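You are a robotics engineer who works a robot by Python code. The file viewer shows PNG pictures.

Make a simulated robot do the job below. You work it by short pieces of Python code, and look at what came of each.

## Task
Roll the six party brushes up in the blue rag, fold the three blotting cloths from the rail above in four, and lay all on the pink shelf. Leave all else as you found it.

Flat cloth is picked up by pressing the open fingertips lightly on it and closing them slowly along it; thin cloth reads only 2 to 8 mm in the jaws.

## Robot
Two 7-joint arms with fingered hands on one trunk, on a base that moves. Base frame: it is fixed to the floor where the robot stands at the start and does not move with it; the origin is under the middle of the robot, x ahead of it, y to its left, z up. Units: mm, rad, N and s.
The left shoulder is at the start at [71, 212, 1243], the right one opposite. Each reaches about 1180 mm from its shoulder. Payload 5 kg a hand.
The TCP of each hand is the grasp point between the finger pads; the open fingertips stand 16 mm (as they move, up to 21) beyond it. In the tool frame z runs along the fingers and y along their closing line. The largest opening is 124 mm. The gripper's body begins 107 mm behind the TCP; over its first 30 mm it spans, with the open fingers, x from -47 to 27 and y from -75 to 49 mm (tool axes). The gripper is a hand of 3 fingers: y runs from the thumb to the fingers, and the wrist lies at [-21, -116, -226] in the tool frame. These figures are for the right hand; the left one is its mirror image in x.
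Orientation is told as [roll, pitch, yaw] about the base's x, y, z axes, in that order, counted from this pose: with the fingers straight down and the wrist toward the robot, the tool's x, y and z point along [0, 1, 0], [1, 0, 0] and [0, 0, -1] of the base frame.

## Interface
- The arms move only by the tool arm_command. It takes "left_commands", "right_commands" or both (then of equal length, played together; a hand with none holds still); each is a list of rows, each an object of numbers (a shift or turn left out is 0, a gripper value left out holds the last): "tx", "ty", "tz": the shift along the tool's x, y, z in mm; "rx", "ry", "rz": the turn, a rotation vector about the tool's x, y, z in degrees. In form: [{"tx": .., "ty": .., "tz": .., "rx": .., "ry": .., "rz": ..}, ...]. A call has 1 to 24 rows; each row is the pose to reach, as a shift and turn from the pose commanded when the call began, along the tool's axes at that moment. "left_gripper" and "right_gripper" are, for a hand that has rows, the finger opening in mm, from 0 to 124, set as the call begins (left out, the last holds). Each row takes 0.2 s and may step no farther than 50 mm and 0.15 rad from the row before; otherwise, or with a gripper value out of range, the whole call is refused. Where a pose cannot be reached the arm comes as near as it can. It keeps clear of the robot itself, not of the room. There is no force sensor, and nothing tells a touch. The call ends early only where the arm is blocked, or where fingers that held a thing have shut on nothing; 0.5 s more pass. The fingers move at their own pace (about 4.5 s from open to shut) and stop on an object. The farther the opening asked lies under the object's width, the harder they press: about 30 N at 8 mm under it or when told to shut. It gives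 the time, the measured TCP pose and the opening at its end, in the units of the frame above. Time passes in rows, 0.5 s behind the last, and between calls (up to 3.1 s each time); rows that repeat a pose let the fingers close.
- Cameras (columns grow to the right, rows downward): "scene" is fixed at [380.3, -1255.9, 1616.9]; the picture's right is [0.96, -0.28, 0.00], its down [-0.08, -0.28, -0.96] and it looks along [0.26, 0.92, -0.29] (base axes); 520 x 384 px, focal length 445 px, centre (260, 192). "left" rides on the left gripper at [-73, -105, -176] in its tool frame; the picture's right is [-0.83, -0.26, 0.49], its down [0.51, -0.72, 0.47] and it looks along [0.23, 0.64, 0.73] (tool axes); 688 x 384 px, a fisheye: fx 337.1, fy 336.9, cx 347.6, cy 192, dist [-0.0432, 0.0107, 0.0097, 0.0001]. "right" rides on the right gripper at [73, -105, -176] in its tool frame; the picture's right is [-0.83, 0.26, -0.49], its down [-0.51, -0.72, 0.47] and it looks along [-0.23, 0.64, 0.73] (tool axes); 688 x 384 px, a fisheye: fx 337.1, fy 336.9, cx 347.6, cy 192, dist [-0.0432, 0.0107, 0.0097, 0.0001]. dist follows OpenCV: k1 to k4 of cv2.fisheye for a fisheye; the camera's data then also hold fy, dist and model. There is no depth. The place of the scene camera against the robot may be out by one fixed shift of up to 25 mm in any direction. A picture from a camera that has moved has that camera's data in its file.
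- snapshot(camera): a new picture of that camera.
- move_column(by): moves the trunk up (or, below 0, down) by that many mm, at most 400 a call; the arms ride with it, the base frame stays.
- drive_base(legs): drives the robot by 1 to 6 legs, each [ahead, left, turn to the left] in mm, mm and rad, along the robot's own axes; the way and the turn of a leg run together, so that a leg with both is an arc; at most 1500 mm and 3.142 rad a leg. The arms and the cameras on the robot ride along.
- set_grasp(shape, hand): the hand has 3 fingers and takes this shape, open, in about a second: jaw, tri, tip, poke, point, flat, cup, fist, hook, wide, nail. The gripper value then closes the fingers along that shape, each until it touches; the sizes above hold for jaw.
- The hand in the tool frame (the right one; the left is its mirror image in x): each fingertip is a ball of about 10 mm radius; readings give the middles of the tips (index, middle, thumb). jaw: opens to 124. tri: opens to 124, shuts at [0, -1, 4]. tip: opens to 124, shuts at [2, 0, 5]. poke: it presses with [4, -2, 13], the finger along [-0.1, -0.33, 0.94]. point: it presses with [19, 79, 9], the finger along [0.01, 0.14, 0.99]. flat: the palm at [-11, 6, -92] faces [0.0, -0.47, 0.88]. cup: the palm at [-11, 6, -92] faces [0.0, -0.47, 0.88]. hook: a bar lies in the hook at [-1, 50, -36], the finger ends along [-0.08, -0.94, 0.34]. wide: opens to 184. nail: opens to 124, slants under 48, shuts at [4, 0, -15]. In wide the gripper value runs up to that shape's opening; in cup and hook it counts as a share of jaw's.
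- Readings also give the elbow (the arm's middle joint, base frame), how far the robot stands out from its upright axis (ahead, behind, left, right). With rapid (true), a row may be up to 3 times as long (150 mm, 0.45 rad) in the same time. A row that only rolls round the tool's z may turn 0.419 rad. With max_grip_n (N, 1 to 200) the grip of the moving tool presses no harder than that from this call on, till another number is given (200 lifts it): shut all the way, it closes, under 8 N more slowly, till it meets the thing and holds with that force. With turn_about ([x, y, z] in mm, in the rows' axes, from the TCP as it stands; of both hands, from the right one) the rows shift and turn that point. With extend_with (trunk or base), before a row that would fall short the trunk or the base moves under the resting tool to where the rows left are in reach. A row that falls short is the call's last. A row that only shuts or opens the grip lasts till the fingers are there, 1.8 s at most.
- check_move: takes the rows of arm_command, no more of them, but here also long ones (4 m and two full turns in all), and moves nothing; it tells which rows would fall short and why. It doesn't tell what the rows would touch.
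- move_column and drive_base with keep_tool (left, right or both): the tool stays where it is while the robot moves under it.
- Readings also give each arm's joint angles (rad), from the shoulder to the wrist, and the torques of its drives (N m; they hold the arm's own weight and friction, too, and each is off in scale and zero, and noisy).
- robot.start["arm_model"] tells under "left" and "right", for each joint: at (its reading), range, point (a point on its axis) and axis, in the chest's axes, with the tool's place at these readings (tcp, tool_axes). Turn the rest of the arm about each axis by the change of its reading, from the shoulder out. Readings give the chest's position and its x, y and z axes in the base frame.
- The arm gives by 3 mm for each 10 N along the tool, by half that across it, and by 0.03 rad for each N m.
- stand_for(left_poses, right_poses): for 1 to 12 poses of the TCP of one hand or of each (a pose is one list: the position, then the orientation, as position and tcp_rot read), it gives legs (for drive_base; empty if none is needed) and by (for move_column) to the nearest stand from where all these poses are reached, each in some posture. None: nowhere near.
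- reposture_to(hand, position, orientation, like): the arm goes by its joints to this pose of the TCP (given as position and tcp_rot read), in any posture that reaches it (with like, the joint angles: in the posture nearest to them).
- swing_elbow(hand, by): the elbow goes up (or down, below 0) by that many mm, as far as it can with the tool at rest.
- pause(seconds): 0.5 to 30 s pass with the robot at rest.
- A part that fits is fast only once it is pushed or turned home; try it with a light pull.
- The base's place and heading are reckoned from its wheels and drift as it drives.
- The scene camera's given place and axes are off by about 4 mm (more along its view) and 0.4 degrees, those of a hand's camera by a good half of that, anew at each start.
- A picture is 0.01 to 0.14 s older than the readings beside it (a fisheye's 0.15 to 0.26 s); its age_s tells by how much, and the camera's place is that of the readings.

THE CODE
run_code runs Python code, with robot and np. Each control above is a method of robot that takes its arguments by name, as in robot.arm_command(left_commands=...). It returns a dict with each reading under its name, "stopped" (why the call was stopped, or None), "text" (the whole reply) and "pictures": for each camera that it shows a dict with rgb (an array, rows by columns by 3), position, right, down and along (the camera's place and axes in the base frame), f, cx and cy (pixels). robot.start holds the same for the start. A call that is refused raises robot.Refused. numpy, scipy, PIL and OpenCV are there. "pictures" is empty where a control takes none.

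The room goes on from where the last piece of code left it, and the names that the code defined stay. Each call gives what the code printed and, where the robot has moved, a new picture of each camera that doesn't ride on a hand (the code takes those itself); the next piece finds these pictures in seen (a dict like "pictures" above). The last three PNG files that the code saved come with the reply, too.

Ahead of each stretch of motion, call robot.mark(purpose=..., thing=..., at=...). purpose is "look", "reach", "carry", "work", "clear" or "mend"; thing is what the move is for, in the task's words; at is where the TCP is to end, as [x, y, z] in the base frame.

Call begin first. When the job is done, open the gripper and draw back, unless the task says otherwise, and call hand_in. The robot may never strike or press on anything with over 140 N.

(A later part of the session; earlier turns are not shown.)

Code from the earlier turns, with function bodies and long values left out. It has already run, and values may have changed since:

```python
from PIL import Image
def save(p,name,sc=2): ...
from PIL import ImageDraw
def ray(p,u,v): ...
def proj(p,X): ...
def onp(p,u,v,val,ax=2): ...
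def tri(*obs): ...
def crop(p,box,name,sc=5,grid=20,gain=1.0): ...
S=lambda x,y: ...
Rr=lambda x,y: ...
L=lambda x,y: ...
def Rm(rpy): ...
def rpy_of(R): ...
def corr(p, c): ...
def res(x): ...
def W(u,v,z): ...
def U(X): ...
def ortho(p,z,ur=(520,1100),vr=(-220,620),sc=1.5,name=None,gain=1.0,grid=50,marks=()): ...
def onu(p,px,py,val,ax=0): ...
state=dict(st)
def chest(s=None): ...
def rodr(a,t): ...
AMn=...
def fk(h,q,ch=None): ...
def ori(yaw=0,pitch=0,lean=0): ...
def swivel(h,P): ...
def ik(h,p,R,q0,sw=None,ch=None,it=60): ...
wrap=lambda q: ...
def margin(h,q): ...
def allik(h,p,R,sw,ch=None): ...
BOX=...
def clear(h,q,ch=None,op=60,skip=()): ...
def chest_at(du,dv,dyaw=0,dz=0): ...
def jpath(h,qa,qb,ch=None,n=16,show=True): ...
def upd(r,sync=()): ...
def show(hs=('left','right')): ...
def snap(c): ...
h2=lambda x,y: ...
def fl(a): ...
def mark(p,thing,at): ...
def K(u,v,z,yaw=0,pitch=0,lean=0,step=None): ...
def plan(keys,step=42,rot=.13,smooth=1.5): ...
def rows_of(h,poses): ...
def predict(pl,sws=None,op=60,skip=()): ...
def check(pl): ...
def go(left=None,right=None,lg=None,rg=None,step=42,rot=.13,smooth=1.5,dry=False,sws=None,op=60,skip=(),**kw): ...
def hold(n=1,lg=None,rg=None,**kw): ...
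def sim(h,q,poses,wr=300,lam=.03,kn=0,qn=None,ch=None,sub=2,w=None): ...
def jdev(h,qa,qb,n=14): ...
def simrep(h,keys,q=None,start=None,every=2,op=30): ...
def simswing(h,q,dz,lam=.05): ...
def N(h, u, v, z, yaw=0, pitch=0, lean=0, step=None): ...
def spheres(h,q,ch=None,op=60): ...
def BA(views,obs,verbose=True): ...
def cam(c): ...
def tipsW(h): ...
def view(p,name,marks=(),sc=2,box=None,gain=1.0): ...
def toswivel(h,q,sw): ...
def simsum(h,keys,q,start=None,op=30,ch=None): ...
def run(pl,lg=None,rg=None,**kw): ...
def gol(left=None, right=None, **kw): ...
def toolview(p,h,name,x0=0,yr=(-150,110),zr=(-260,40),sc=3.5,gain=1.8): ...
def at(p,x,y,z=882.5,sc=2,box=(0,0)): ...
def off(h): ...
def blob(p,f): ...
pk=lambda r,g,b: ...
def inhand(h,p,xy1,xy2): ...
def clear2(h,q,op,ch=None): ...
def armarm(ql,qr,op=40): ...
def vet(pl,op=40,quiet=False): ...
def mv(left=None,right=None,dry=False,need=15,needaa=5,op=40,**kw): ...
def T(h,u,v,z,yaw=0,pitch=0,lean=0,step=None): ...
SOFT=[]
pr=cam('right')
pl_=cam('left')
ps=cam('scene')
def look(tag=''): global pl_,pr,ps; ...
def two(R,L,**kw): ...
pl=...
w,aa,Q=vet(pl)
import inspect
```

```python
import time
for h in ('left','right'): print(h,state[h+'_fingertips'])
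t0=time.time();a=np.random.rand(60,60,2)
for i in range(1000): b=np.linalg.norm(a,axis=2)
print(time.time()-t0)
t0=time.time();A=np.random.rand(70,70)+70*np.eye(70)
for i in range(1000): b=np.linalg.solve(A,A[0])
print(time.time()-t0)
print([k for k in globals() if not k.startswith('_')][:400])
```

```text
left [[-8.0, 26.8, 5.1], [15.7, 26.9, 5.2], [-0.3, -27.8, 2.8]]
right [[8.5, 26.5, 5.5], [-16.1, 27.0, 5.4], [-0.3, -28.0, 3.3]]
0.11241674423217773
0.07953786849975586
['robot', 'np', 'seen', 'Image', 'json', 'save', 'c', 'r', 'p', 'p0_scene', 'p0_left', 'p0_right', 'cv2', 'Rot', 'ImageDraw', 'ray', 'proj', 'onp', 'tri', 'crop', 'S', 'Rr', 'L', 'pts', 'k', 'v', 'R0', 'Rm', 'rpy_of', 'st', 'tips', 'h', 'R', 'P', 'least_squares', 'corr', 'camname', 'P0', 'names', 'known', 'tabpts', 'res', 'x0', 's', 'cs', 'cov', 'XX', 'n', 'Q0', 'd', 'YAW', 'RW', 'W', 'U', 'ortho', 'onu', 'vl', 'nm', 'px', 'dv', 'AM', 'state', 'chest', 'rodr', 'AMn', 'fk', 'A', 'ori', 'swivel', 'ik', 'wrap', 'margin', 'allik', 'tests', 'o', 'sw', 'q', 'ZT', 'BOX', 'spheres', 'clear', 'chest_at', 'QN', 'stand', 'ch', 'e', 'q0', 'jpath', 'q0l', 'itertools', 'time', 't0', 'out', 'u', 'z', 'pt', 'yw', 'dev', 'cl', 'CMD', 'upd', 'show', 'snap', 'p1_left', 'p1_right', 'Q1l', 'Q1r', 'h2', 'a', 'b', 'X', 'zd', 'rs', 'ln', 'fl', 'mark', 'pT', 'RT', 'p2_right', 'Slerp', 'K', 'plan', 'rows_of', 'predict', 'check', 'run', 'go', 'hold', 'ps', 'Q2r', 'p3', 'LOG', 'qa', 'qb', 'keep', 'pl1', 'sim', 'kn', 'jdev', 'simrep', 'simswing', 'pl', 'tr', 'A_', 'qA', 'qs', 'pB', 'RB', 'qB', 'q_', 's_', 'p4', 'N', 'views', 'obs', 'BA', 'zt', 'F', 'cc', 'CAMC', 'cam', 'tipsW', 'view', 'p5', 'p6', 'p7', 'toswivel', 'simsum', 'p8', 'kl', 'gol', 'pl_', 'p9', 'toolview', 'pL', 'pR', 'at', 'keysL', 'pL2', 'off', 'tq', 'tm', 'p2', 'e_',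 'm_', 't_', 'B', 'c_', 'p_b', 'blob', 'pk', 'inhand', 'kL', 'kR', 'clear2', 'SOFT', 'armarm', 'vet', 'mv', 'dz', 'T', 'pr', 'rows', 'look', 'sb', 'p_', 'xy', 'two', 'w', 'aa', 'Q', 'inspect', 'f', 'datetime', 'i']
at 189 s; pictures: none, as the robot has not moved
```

```python
import copy
class X2:
    def __init__(s,n=19,Lg=17.5,mrod=8e-6,mucc=.7,muct=.8,muf=1.3,murod=.7,murr=.4,seed=0,rr=6.0):
        rg=np.random.default_rng(seed);s.n=n;rc=1.85;s.rc=rc
        pts=[(940,rc),(763,rc)]+[(763-9.5*np.sin(a),rc+9.5-9.5*np.cos(a)) for a in np.linspace(0,np.pi,8)[1:]]+[(826,rc+19),(850,rc+5),(866,rc+4)]
        pts=np.array(pts,float);cs=np.r_[0,np.cumsum(np.linalg.norm(np.diff(pts,axis=0),axis=1))]
        t=np.linspace(0,cs[-1],n);c=np.c_[np.interp(t,cs,pts[:,0]),np.interp(t,cs,pts[:,1])]
        s.l0=np.full(n-1,cs[-1]/(n-1)*.995)
        ru=np.array([768,780.5,793,805.5,818,787.])+rg.normal(0,.2,6)+2;rz=np.array([0,0,0,0,0,4.])+2*rc+rr
        if seed%2==0: ru=np.array([764,776,788,800,812,824.]);rz=np.array([2,0,0,0,0,0.])+2*rc+rr+rg.random(6)*.5
        else: c[(c[:,1]>15)&(c[:,0]>760)&(c[:,0]<815),1]+=9;rz[5]+=7
        # points: cloth, rods, thumb tip, thumb base, finger tip, finger base, table a, b
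        s.x=np.vstack([c,np.c_[ru,rz],np.zeros((4,2)),[(-1e3,-10),(3e3,-10)]]);s.v=np.zeros_like(s.x);s.w=np.zeros(6)
        mc=30e-6/n;s.m=np.r_[np.full(n,mc),np.full(6,mrod)];s.I=.5*mrod*rr*rr;s.rr=rr
        s.B=30e-6*9810/cs[-1]*Lg**3
        F=n+6;s.F=F;P=[]
        segs=[(i,i+1,rc,'c') for i in range(n-1)]+[(n+i,n+i,rr,'r') for i in range(6)]+[(F,F+1,10,'f'),(F+2,F+3,10,'f'),(F+4,F+5,10,'t')]
        cir=[(i,rc,'c') for i in range(n)]+[(n+i,rr,'r') for i in range(6)]+[(F,10,'f'),(F+2,10,'f')]
        mu={'cc':mucc,'ct':muct,'cf':muf,'fc':muf,'rc':murod,'rr':murr,'rf':1.,'rt':.6}
        for i,r,k in cir:
            for a,b,r2,k2 in segs:
                if k+k2 not in mu: continue
                if k+k2=='cc' and i in(a,b): continue
                if k+k2=='rr' and a<=i: continue
                P.append((i,a,b,r+r2,mu[k+k2]))
        P=np.array(P);s.pi,s.pa,s.pb=P[:,:3].T.astype(int);s.pr=P[:,3];s.mu=P[:,4];s.ts=np.zeros(len(P));s.sg=np.zeros(len(P))
        s.pose=np.array([800,150.,0]);s.op=100.;s.grip=0;s.fz=0;s.setf();s.shots=[];s.k=0
    def fpos(s):
        a=np.radians(s.pose[2]);z=np.array([np.sin(a),-np.cos(a)]);y=np.array([np.cos(a),np.sin(a)]);p=s.pose[:2]+[0,s.fz]
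        return np.array([p-y*(s.op/2+10)+z*3.5,p-y*(32+.3*s.op)-z*65,p+y*(s.op/2+9.5)+z*5,p+y*(34+.3*s.op)-z*65]),y
    def setf(s): s.x[s.F:s.F+4]=s.fpos()[0]
    def go(s,pose,T,op=None,fmax=6,dt=2e-4,spd=27):
        n=s.n;F=s.F;N=len(s.x);p0=s.pose.copy();NS=int(T/dt);kc=6.;ks=10.
        for it in range(NS):
            s.pose=pose(s,(it+1)/NS) if callable(pose) else p0+(np.array(pose)-p0)*(it+1)/NS
            if op is not None:
                if op>s.op: s.op=min(op,s.op+spd*dt)
                elif op<s.op: s.op-=spd*dt*np.clip((fmax-s.grip)/(.3*fmax),-1,1)
            fp,y=s.fpos();s.v[F:F+4]=(fp-s.x[F:F+4])/dt;s.x[F:F+4]=fp
            x=s.x;v=s.v
            if it%40==0:
                A=x[s.pa];E=x[s.pb]-A;t=np.clip(((x[s.pi]-A)*E).sum(1)/((E*E).sum(1)+1e-9),0,1)
                act=np.nonzero(np.linalg.norm(x[s.pi]-A-t[:,None]*E,axis=1)<s.pr+5)[0];pi,pa,pb,pr_,mu=s.pi[act],s.pa[act],s.pb[act],s.pr[act],s.mu[act]
                idx=np.r_[pi,pa,pb];ri=np.where((pi>=n)&(pi<F),pi-n,6);ra=np.where((pa>=n)&(pa<F),pa-n,6)
            A=x[pa];E=x[pb]-A;D=x[pi]-A;t=np.clip((D*E).sum(1)/((E*E).sum(1)+1e-9),0,1)[:,None]
            D=D-t*E;d=np.sqrt((D*D).sum(1))+1e-9;nn=D/d[:,None];pen=pr_-d
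            vr=v[pi]-(1-t)*v[pa]-t*v[pb];vn=(vr*nn).sum(1);tt=np.c_[-nn[:,1],nn[:,0]]
            w=np.r_[s.w,0];vt=(vr*tt).sum(1)-s.rr*(w[ri]+w[ra])
            fn=np.where(pen>0,np.maximum(0,kc*pen-1.2e-3*vn),0)
            ts=np.clip(s.ts[act]+vt*dt,-mu*fn/3,mu*fn/3);s.ts[act]=ts;ft=np.clip(-3*ts-4e-4*vt,-mu*fn,mu*fn)
            f=fn[:,None]*nn+ft[:,None]*tt;ff=np.vstack([f,-(1-t)*f,-t*f])
            Fx=np.c_[np.bincount(idx,ff[:,0],N),np.bincount(idx,ff[:,1],N)]
            tq=-s.rr*(np.bincount(ri,ft,7)+np.bincount(ra,ft,7))[:6]
            e=x[1:n]-x[:n-1];l=np.sqrt((e*e).sum(1));e=e/l[:,None]
            g=(ks*(l-s.l0)+8e-4*((v[1:n]-v[:n-1])*e).sum(1))[:,None]*e
            th=np.arctan2(e[:-1,0]*e[1:,1]-e[:-1,1]*e[1:,0],(e[:-1]*e[1:]).sum(1));M=np.r_[0,s.B*th/s.l0[0],0]
            g=g+((M[:-1]-M[1:])/l)[:,None]*np.c_[-e[:,1],e[:,0]]
            Fx[:n-1]+=g;Fx[1:n]-=g
            s.grip+=.02*(.5*((Fx[F+2]+Fx[F+3]-Fx[F]-Fx[F+1])@y)-s.grip)
            s.fz+=.005*(.15*Fx[F:F+4,1].sum()-s.fz)
            a=Fx[:F]/s.m[:,None];a[:,1]-=9810
            v[:F]=(v[:F]+a*dt)*(1-15*dt);x[:F]+=v[:F]*dt;s.w=(s.w+tq/s.I*dt)*(1-25*dt)
        return s
    def wind(s):
        c=s.x[s.n:s.F].mean(0);d=s.x[:s.n]-c;a=np.unwrap(np.arctan2(d[:,1],d[:,0]));e=np.diff(s.x[:s.n],axis=0);b=np.unwrap(np.arctan2(e[:,1],e[:,0]))
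        return round(abs(a[-1]-a[0])/2/np.pi,2),round(abs(b[-1]-b[0])/2/np.pi,2)
    def shot(s,t=''): s.shots.append((s.x.copy(),'%s op%.0f g%.1f w%s'%(t,s.op,s.grip,s.wind())));return s
    def ctr(s): return s.x[s.n:s.F].mean(0)
def sheet(sims,name='a.png',u0=700,u1=980,sc=1.15,cols=None):
    cols=cols or len(sims);w=int((u1-u0)*sc);h=int(100*sc);rows=max(len(s.shots) for s in sims)
    I=Image.new('RGB',(w*cols*2,h*rows*2),'white');d=ImageDraw.Draw(I)
    for j,s in enumerate(sims):
        for i,(x,t) in enumerate(s.shots):
            f=lambda p:((j*w+(p[0]-u0)*sc)*2,(i*h+h-4-p[1]*sc)*2)
            for k in(s.F,s.F+2):
                b=x[k]+(x[k+1]-x[k])*.6
                d.line([f(x[k]),f(b)],fill='#bbb',width=int(40*sc));c=f(x[k]);d.ellipse([c[0]-20*sc,c[1]-20*sc,c[0]+20*sc,c[1]+20*sc],fill='#bbb')
            d.line([f((u0+3,0)),f((u1-3,0))],fill='k' and 'black');d.line([f(p) for p in x[:s.n]],fill='blue',width=5)
            c=f(x[s.n-1]);d.ellipse([c[0]-5,c[1]-5,c[0]+5,c[1]+5],fill='lime')
            for p in x[s.n:s.F]:
                c=f(p);r=s.rr*sc*2;d.ellipse([c[0]-r,c[1]-r,c[0]+r,c[1]+r],outline='red',width=3)
    I=I.resize((w*cols,h*rows),Image.LANCZOS);d=ImageDraw.Draw(I)
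    for j,s in enumerate(sims):
        for i,(x,t) in enumerate(s.shots): d.text((j*w+2,i*h+2),t,fill='black')
    I.save(name)
t0=time.time();base2=[X2(seed=i).go((800,150,0),.6) for i in(0,1)];print(time.time()-t0)
def pivotF(s0,pitch,du=0,dz=0):
    tip=s0.x[s0.F+2].copy()-[0,s0.fz];p0=s0.pose[2]
    def f(s,t):
        a=p0+(pitch-p0)*t;r=np.radians(a);z=np.array([np.sin(r),-np.cos(r)]);y=np.array([np.cos(r),np.sin(r)])
        return np.r_[tip+np.array([du,dz])*t-y*(s.op/2+9.5)-z*5,a]
    return f
def pivotT(s0,pitch,du=0,dz=0):
    tip=s0.x[s0.F].copy()-[0,s0.fz];p0=s0.pose[2]
    def f(s,t):
        a=p0+(pitch-p0)*t;r=np.radians(a);z=np.array([np.sin(r),-np.cos(r)]);y=np.array([np.cos(r),np.sin(r)])
        return np.r_[tip+np.array([du,dz])*t+y*(s.op/2+10)-z*3.5,a]
    return f
def place(s,tipF,op,pitch):
    r=np.radians(pitch);z=np.array([np.sin(r),-np.cos(r)]);y=np.array([np.cos(r),np.sin(r)])
    return np.r_[np.array(tipF)-y*(op/2+9.5)-z*5,pitch]
out=[]
for b in base2:
    s=copy.deepcopy(b).shot('start');s.op=94;p=place(s,(855,17),94,3);s.pose=p+[0,40,0];s.setf();s.go(p,.3).shot('land')
    s.go(pivotT(s,3),.6,op=55,spd=65).shot('half');s.go(pivotT(s,3),.7,op=22,spd=55).shot('gather')
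    s.go(pivotF(s,3,0,18),.3,op=22).shot('lift');s.go(pivotF(s,-40,25,-5),.6,op=22).shot('rot');s.go(pivotF(s,-40,12,-13),.4,op=22).shot('down')
    s.go(s.pose,.5,op=70,spd=90);s.go(s.pose+[30,70,0],.4).shot('off');out.append(s)
sheet(out,sc=1.5);print(time.time()-t0)
```

```text
2.67668080329895
18.443130493164062
at 189 s; pictures: a.png
```

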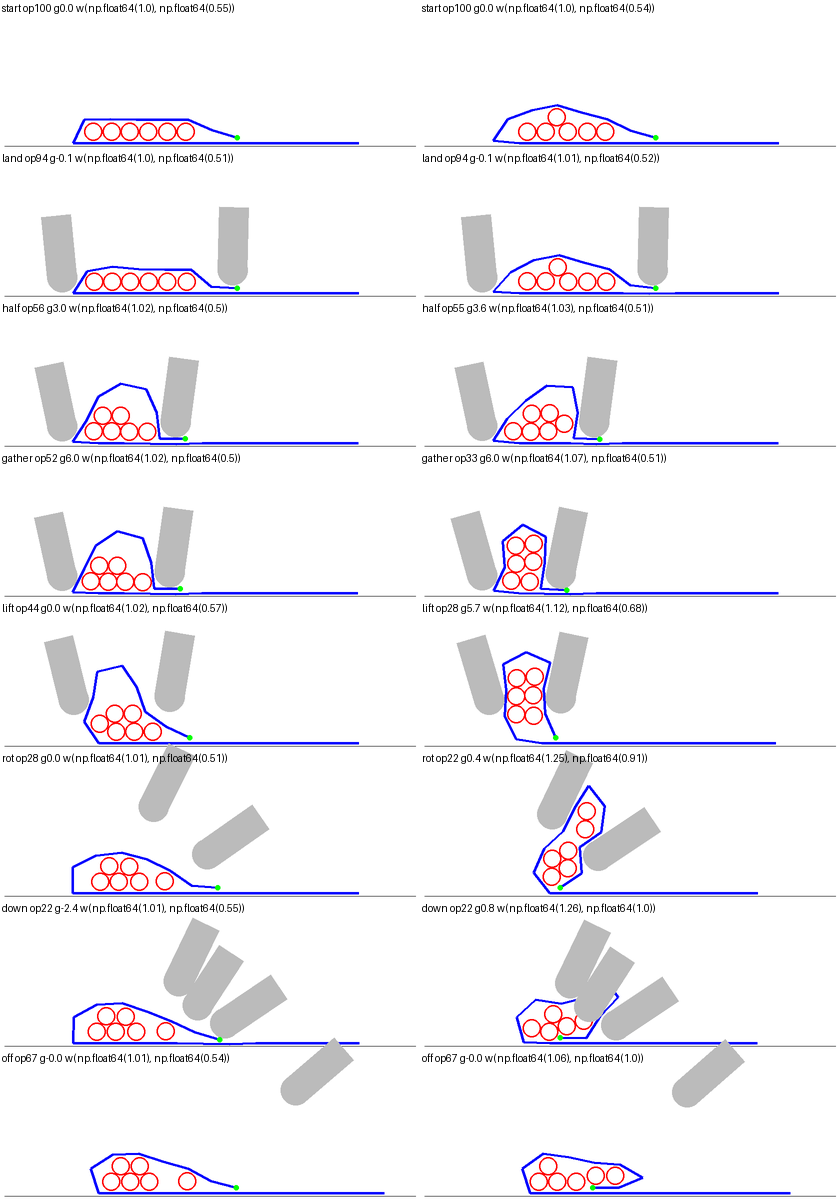

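```python
def _w(s):
    c=s.x[s.n:s.F].mean(0);d=s.x[:s.n]-c;a=np.unwrap(np.arctan2(d[:,1],d[:,0]));e=np.diff(s.x[:s.n],axis=0);b=np.unwrap(np.arctan2(e[:,1],e[:,0]))
    return '%.2f/%.2f'%(abs(a[-1]-a[0])/2/np.pi,abs(b[-1]-b[0])/2/np.pi)
X2.wind=_w
VAR=[dict(seed=0),dict(seed=1),dict(seed=1,mucc=1.,muct=1.,muf=1.2,murod=1.,murr=.6,n=15),dict(seed=0,mucc=.5,muct=.5,muf=1.0,murod=.5,murr=.5,n=23,mrod=12e-6)]
t0=time.time();base2=[X2(**k).go((800,150,0),.5) for k in VAR]
out=[]
for b in base2:
    s=copy.deepcopy(b).shot('start');s.op=124;p=place(s,(858,16.8),124,-12);s.pose=p+[0,30,0];s.setf();s.go(p,.25).shot('land')
    for k in range(5): s.go(s.pose+[-25,0,0],.35).shot('d%d'%(25*k+25))
    s.go(s.pose+[15,70,0],.4).go(s.pose,.3).shot('off');out.append(s)
sheet(out,sc=1.15,u0=660,u1=950);print(time.time()-t0)
```

```text
18.789068937301636
at 189 s; pictures: a.png
```

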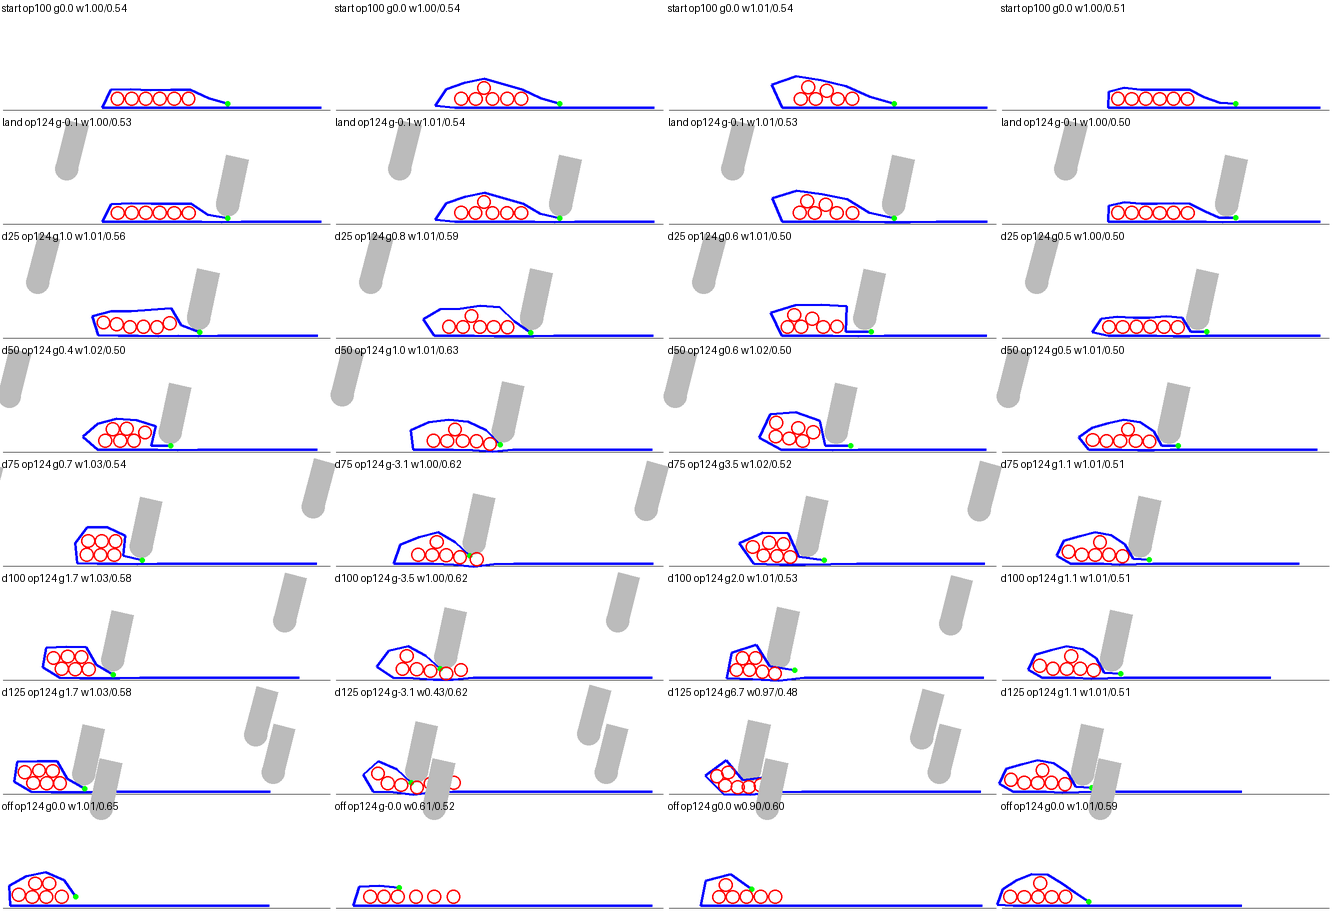

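```python
t0=time.time();snug=[]
for b in base2:
    s=copy.deepcopy(b);s.op=124;p=place(s,(854,16.8),124,-12);s.pose=p+[0,30,0];s.setf();s.go(p,.25)
    s.go(s.pose+[-58,0,0],.8).shot('drag');s.go(s.pose+[15,60,0],.4).go(s.pose,.2).shot('off');snug.append(s)
def wrapsim(s,endu,endz=30,pitch=35,topz=62):
    s=copy.deepcopy(s);e=s.x[0,0];s.op=50;p=place(s,(e-10,13.0),50,1);s.pose=p+[0,30,0];s.setf();s.go(p,.2)
    s.go(pivotT(s,1),.9,op=0,fmax=8,spd=60).shot('pinch');u=s.pose[0]
    s.go((u-35,topz-5,8),.35,op=0,fmax=8).go((u-90,topz+8,18),.4,op=0,fmax=8).shot('over').go((endu+25,topz,28),.4,op=0,fmax=8).go((endu,endz,pitch),.4,op=0,fmax=8).shot('end')
    s.go(s.pose+[-10,5,0],.5,op=45,spd=90).shot('open');s.go(s.pose+[-50,50,0],.5).go(s.pose,.3).shot('off');return s
out=[wrapsim(s,705) for s in snug]
sheet(out,sc=1.1,u0=640,u1=950);print(time.time()-t0)
```

```text
43.04867362976074
at 189 s; pictures: a.png
```

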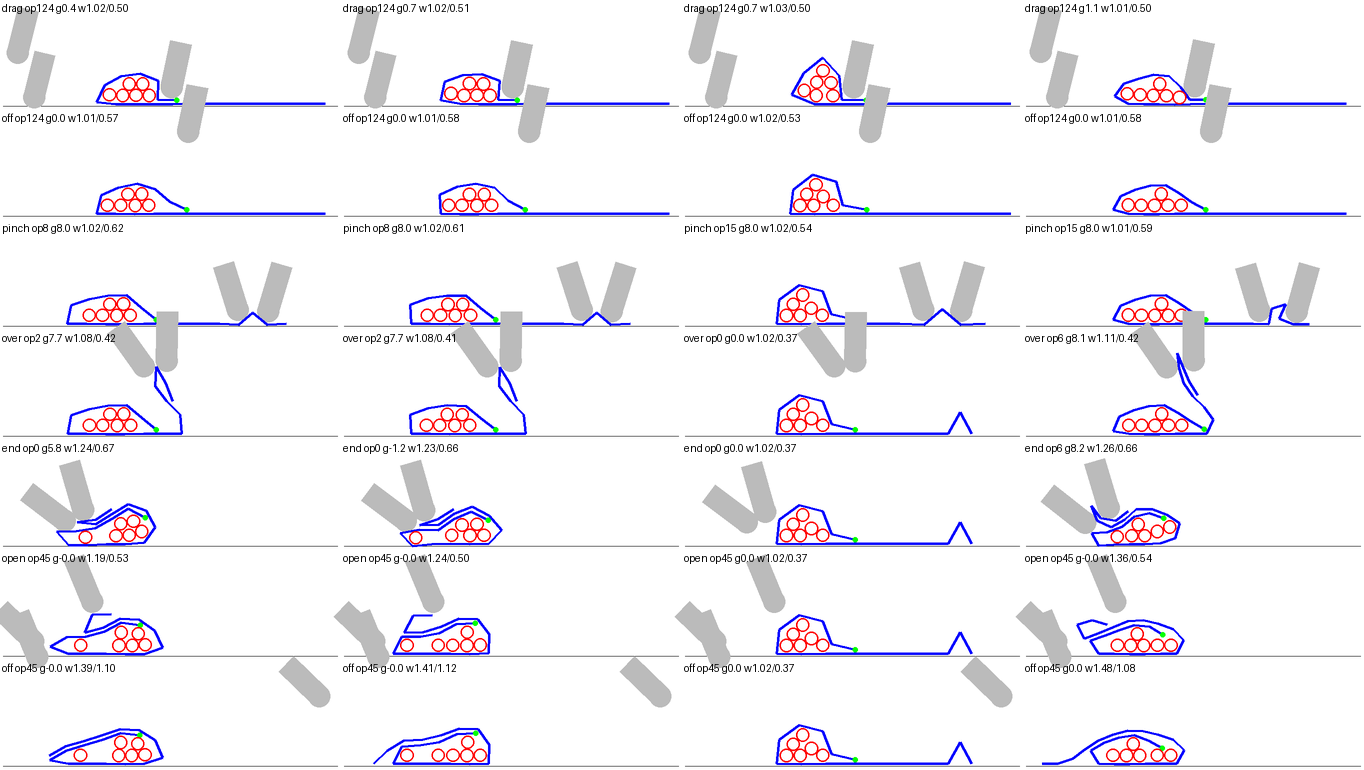

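```python
def FT(h,u,v,z,op,yaw=0,pitch=0,lean=0,step=None):
    R=ori(yaw,pitch,lean);m=1 if h=='right' else -1
    return (W(u,v,z)-R@np.array([-3.8*m,op/2+9.5,5.2]),R,step)
kR=[FT('right',856,135,922,90,15,-5,step=8),FT('right',854,135,894.3,90,15,-5,step=7)]
kL=[FT('left',854,275,924,90,-15,-5,step=8),FT('left',852,275,896.3,90,-15,-5,step=7)]
pl,Q=mv(left=kL,right=kR,dry=True,op=90)
print(Q['left'][-1].round(2),Q['right'][-1].round(2))
kR2=[FT('right',796,135,894.3,90,15,-5,step=7)];kL2=[FT('left',794,275,896.3,90,-15,-5,step=7)]
pl,Q=mv(left=kL+kL2,right=kR+kR2,dry=True,op=90)
print(Q['left'][-1].round(2),Q['right'][-1].round(2))
```

```text
vet 14 rows {'left': ((27, 'palm', 'shelf', 0), 'marg', (0.45, 6), 'sw', 21, 'err', 0), 'right': ((24, 'palm', 'shelf', 0), 'marg', (0.57, 6), 'sw', 61, 'err', 0)} arms (10, 'cam', 'cam', 9)
 check: every row is in reach
left fingertips at the last pose, as now bent (base frame): [[865.0, 17.0, 898.0], [878.0, 38.0, 898.0], [823.0, 53.0, 905.0]]
right fingertips at the last pose, as now bent (base frame): [[829.0, -109.0, 897.0], [828.0, -134.0, 896.0], [774.0, -116.0, 903.0]]
[ 1.3   0.23 -0.29  1.32  0.52 -1.53 -0.16] [ 1.59  0.33 -1.09  1.38  0.69 -1.39  0.79]
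 vet 22 rows {'left': ((27, 'palm', 'shelf', 0), 'marg', (0.4, 6), 'sw', 22, 'err', 0), 'right': ((24, 'palm', 'shelf', 0), 'marg', (0.54, 6), 'sw', 61, 'err', 0)} arms (10, 'cam', 'cam', 8)
 check: every row is in reach
left fingertips at the last pose, as now bent (base frame): [[810.0, 34.0, 899.0], [823.0, 55.0, 898.0], [768.0, 70.0, 906.0]]
right fingertips at the last pose, as now bent (base frame): [[774.0, -92.0, 896.0], [773.0, -117.0, 896.0], [719.0, -99.0, 903.0]]
[ 1.19  0.28 -0.27  1.53  0.54 -1.61 -0.11] [ 1.55  0.38 -1.1   1.57  0.67 -1.47  0.89]
at 189 s; pictures: scene
```

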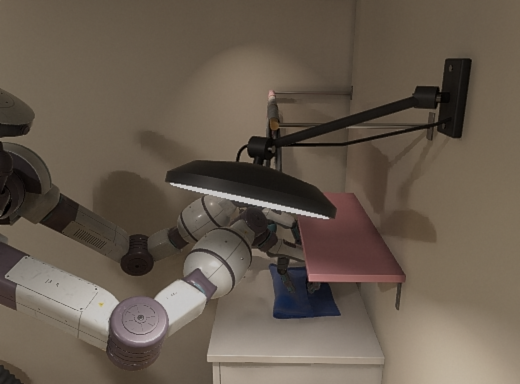

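```python
kR=[FT('right',856,133,922,90,15,-5,step=8),FT('right',854,133,894.3,90,15,-5,step=7)]
kL=[FT('left',854,277,924,90,-15,-5,step=8),FT('left',852,277,896.3,90,-15,-5,step=7)]
mark('reach','blue rag',U(kR[-1][0]))
mv(left=kL,right=kR,op=90,lg=90,rg=90)
show();print(tipsW('left').round(1),tipsW('right').round(1));look()
```

```text
vet 14 rows {'left': ((27, 'palm', 'shelf', 0), 'marg', (0.45, 6), 'sw', 21, 'err', 0), 'right': ((24, 'palm', 'shelf', 0), 'marg', (0.57, 6), 'sw', 61, 'err', 0)} arms (14, 'cam', 'cam', 9)
left tcp [798.7 288.2 906.2] ypl [-14.6  -5.    0.2] w 88.3 q [ 1.3   0.24 -0.29  1.32  0.52 -1.53 -0.16] sw 21 elb [310. 349. 955.] (56, 'flange', 'shelf')
right tcp [801.2 122.7 904.1] ypl [14.9 -5.1  0. ] w 90.0 q [ 1.6   0.34 -1.09  1.38  0.69 -1.39  0.79] sw 61 elb [ 473. -285. 1060.] (47, 'wrist', 'shelf')
t 191.8 stopped None base [-78.3, -7.9, -0.133] chest [-25.8, -17.3, 1252.6] [-438.0, 126.0]
[[847.8 266.8 896.4]
 [855.2 290.6 896.1]
 [744.  302.4 906.5]] [[851.5 145.3 894.4]
 [858.1 120.6 895.1]
 [746.7 107.7 906.4]]
at 192 s; pictures: scene, a.png, b.png, c.png
```

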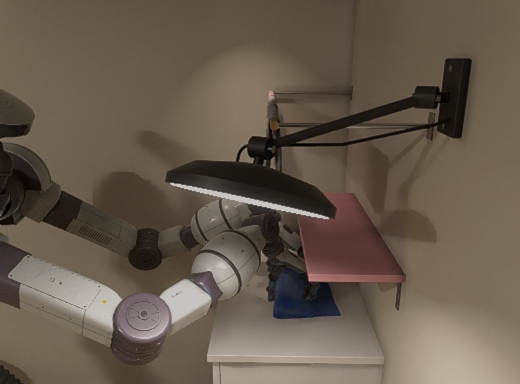

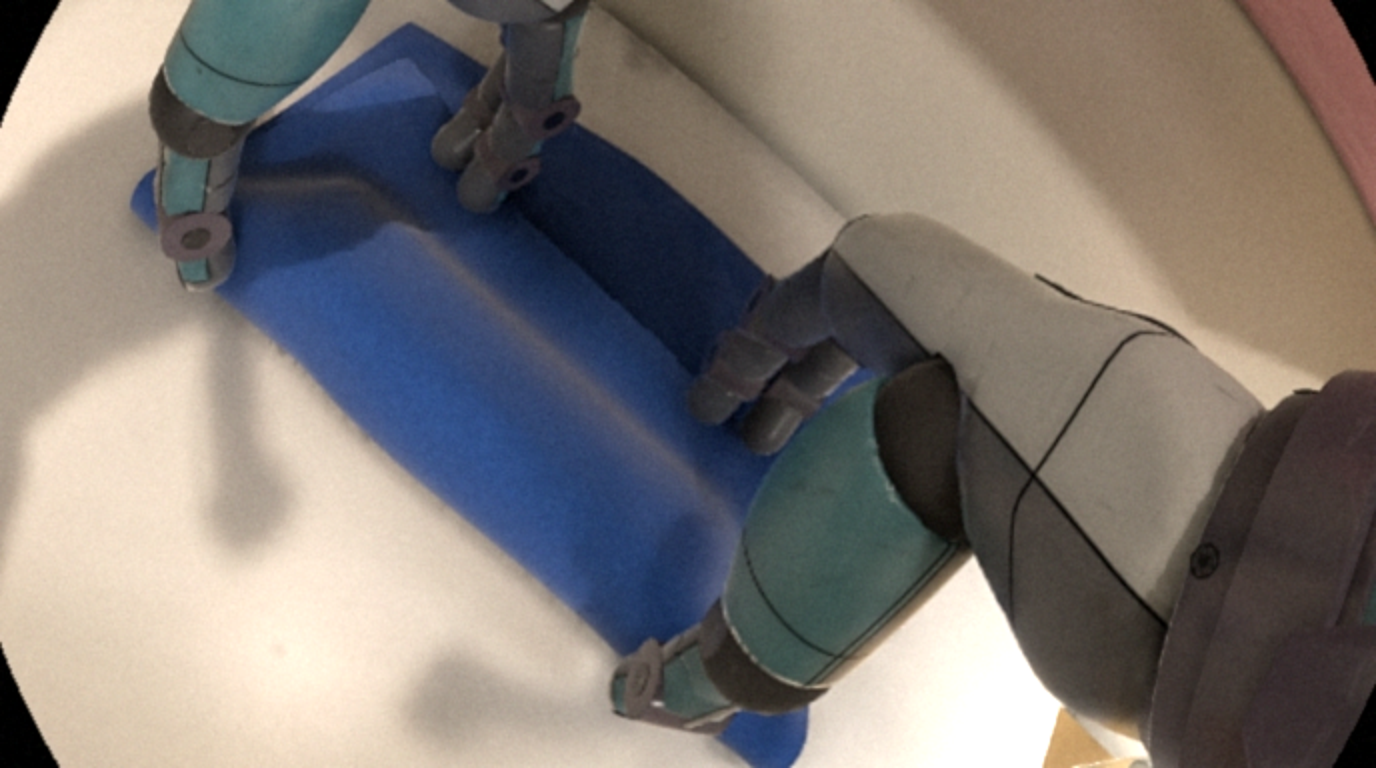

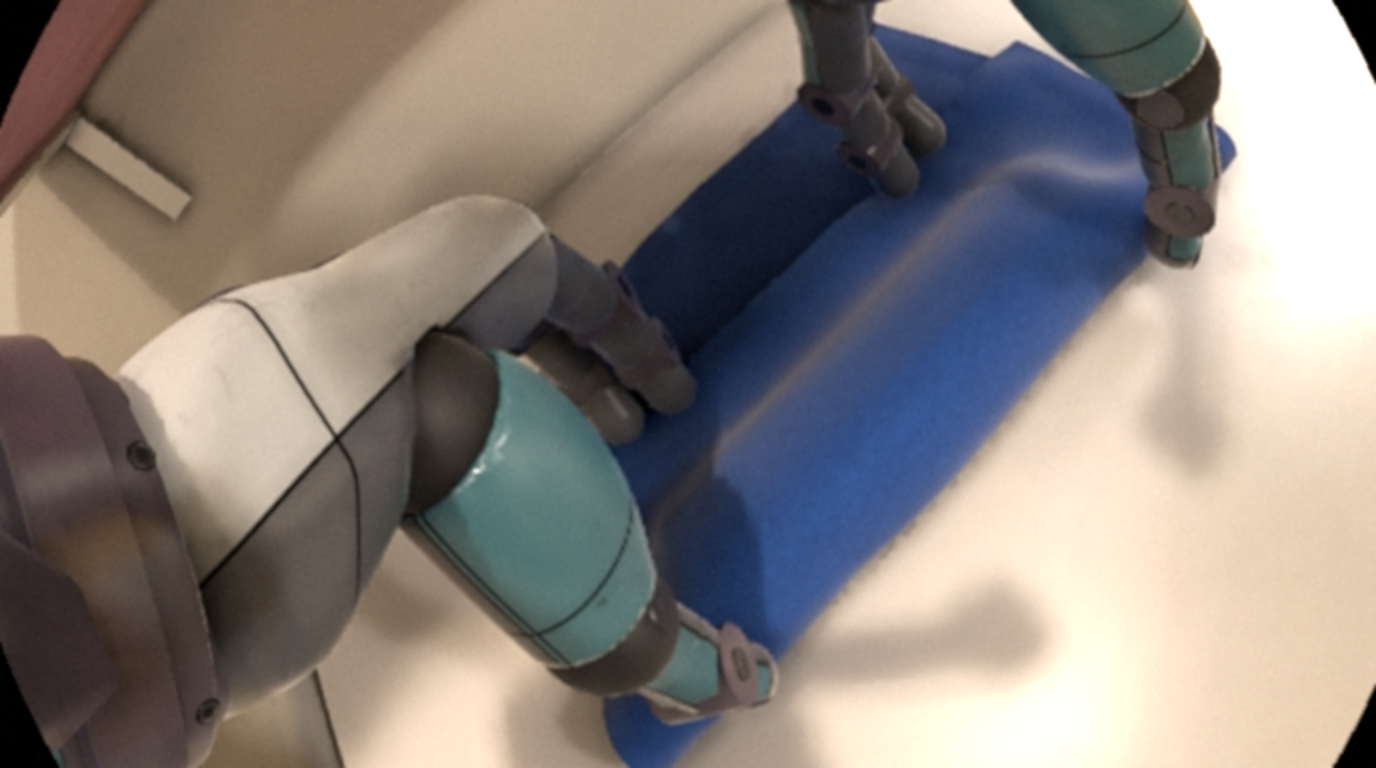

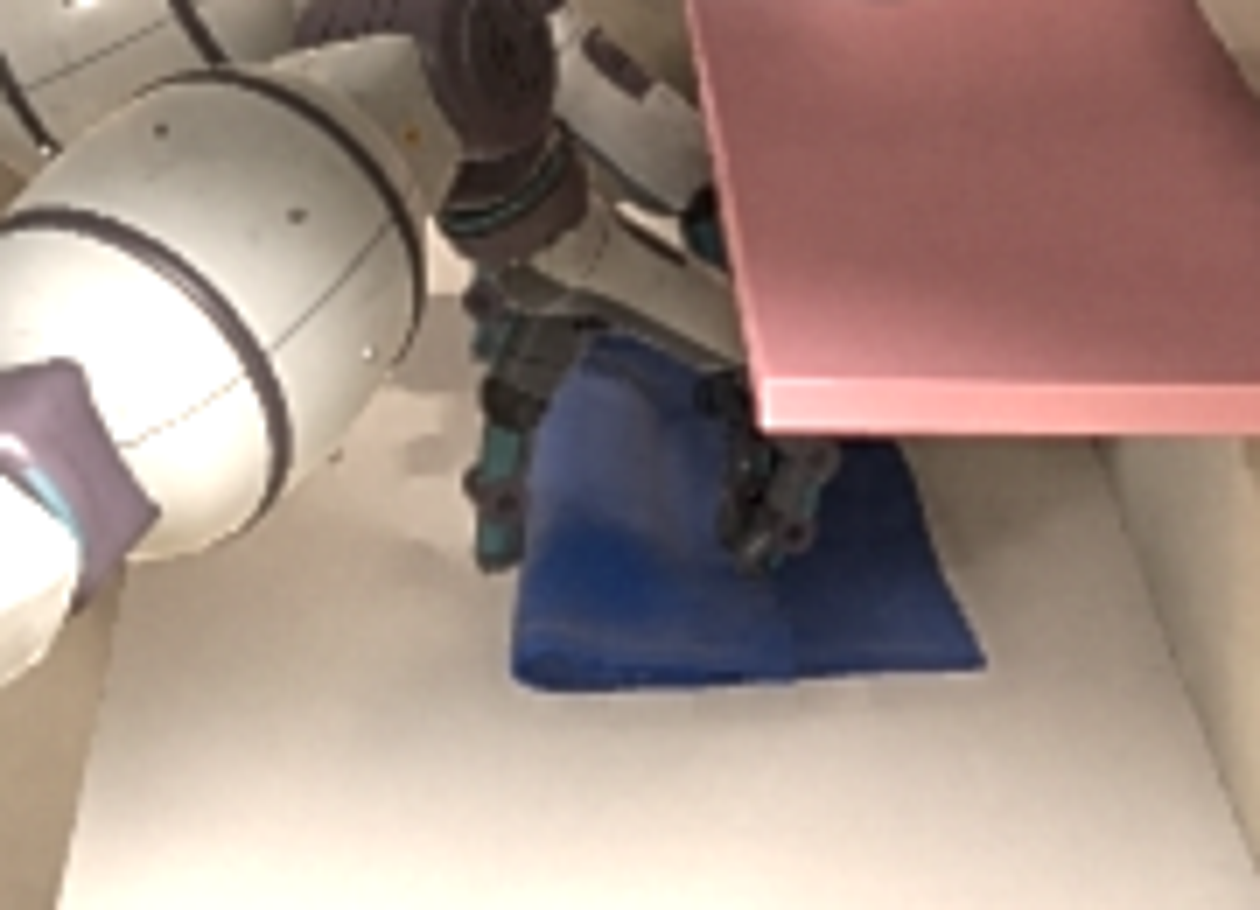

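```python
kR=[FT('right',799,133,894.0,90,15,-5,step=7)];kL=[FT('left',796,277,896.0,90,-15,-5,step=7)]
mark('work','blue rag',U(kR[-1][0]))
mv(left=kL,right=kR,op=90,lg=90,rg=90)
show();print(tipsW('left').round(1),tipsW('right').round(1));look()
```

```text
vet 10 rows {'left': ((57, 'flange', 'shelf', 0), 'marg', (0.4, 6), 'sw', 22, 'err', 0), 'right': ((50, 'wrist', 'shelf', 0), 'marg', (0.54, 6), 'sw', 61, 'err', 0)} arms (14, 'cam', 'cam', 0)
left tcp [741.7 288.1 905.9] ypl [-15.2  -5.3   0.3] w 89.0 q [ 1.2   0.28 -0.26  1.52  0.55 -1.61 -0.12] sw 22 elb [271. 365. 923.] (66, 'knuckle', 'table')
right tcp [746.5 122.7 903.7] ypl [15.  -4.8 -0. ] w 87.9 q [ 1.55  0.38 -1.1   1.56  0.67 -1.46  0.88] sw 61 elb [ 463. -309. 1047.] (65, 'knuckle', 'table')
t 194.2 stopped None base [-78.3, -7.9, -0.133] chest [-26.0, -17.4, 1253.6] [-438.0, 126.0]
[[790.6 266.3 895.8]
 [798.1 290.  895.5]
 [687.2 302.8 906.5]] [[797.1 144.2 895. ]
 [802.2 121.  894.2]
 [692.  107.6 905.7]]
at 194 s; pictures: scene, a.png, b.png, c.png
```

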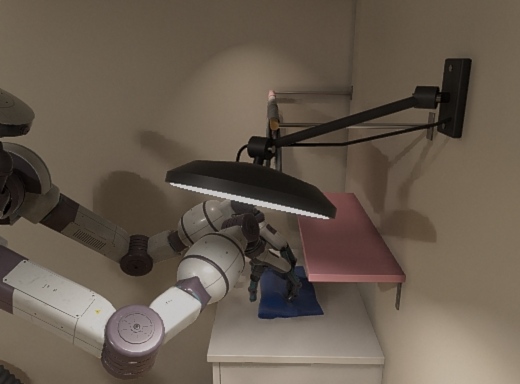

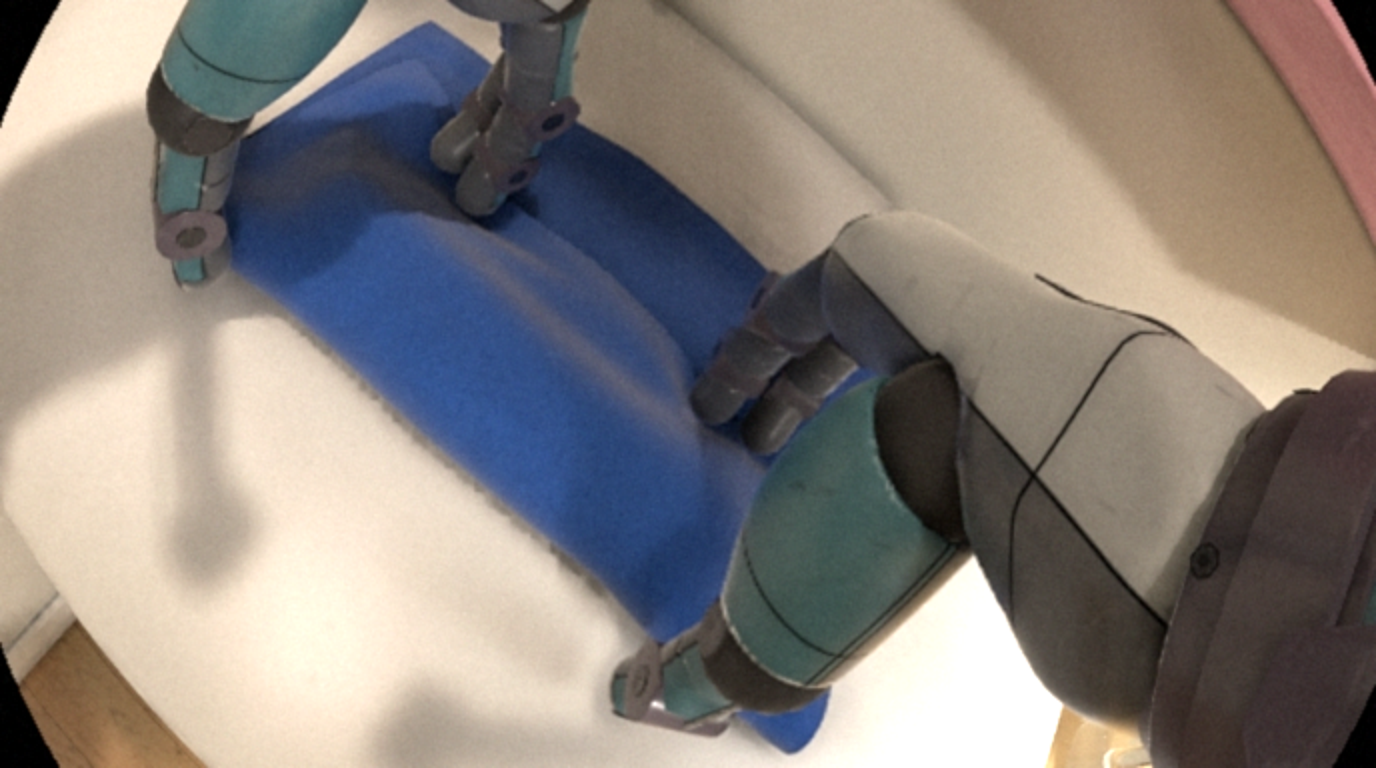

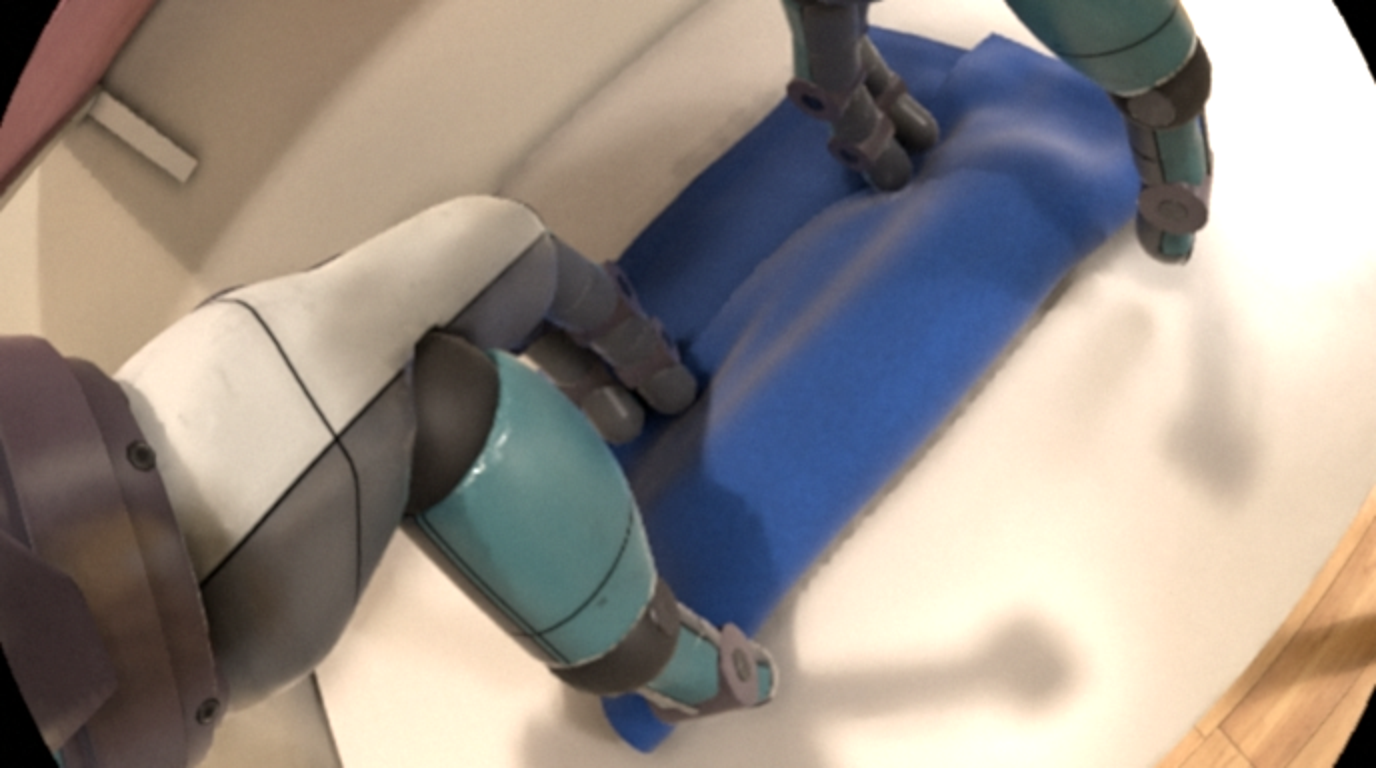

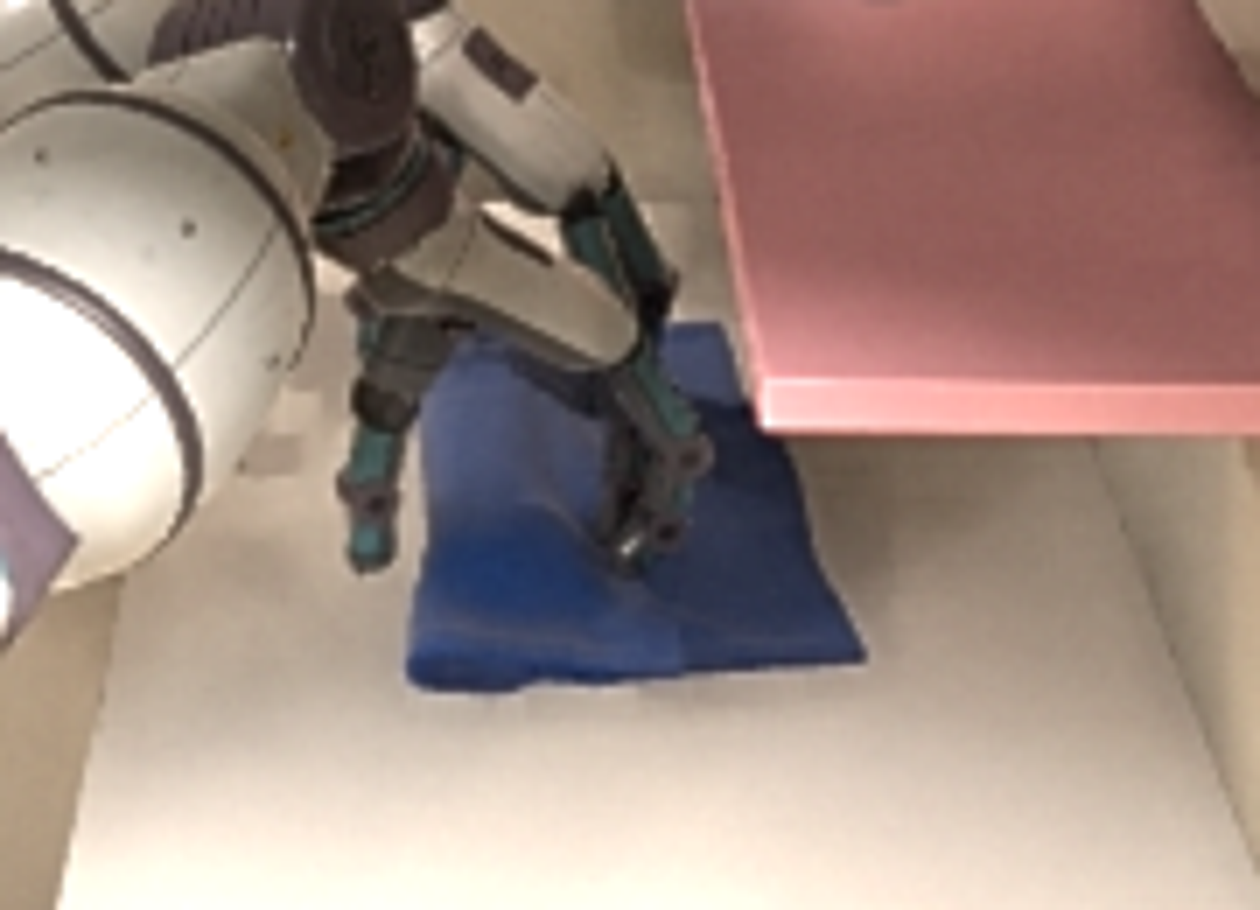

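```python
ortho(pr,890,ur=(640,960),vr=(0,420),sc=2.5,name='a.png',gain=1.6)
ortho(pl_,890,ur=(640,960),vr=(0,420),sc=2.5,name='b.png',gain=1.6)
view(ps,'c.png',sc=14,box=(250,280,330,330),gain=2.2)
```

```text
at 194 s; pictures: a.png, b.png, c.png
```

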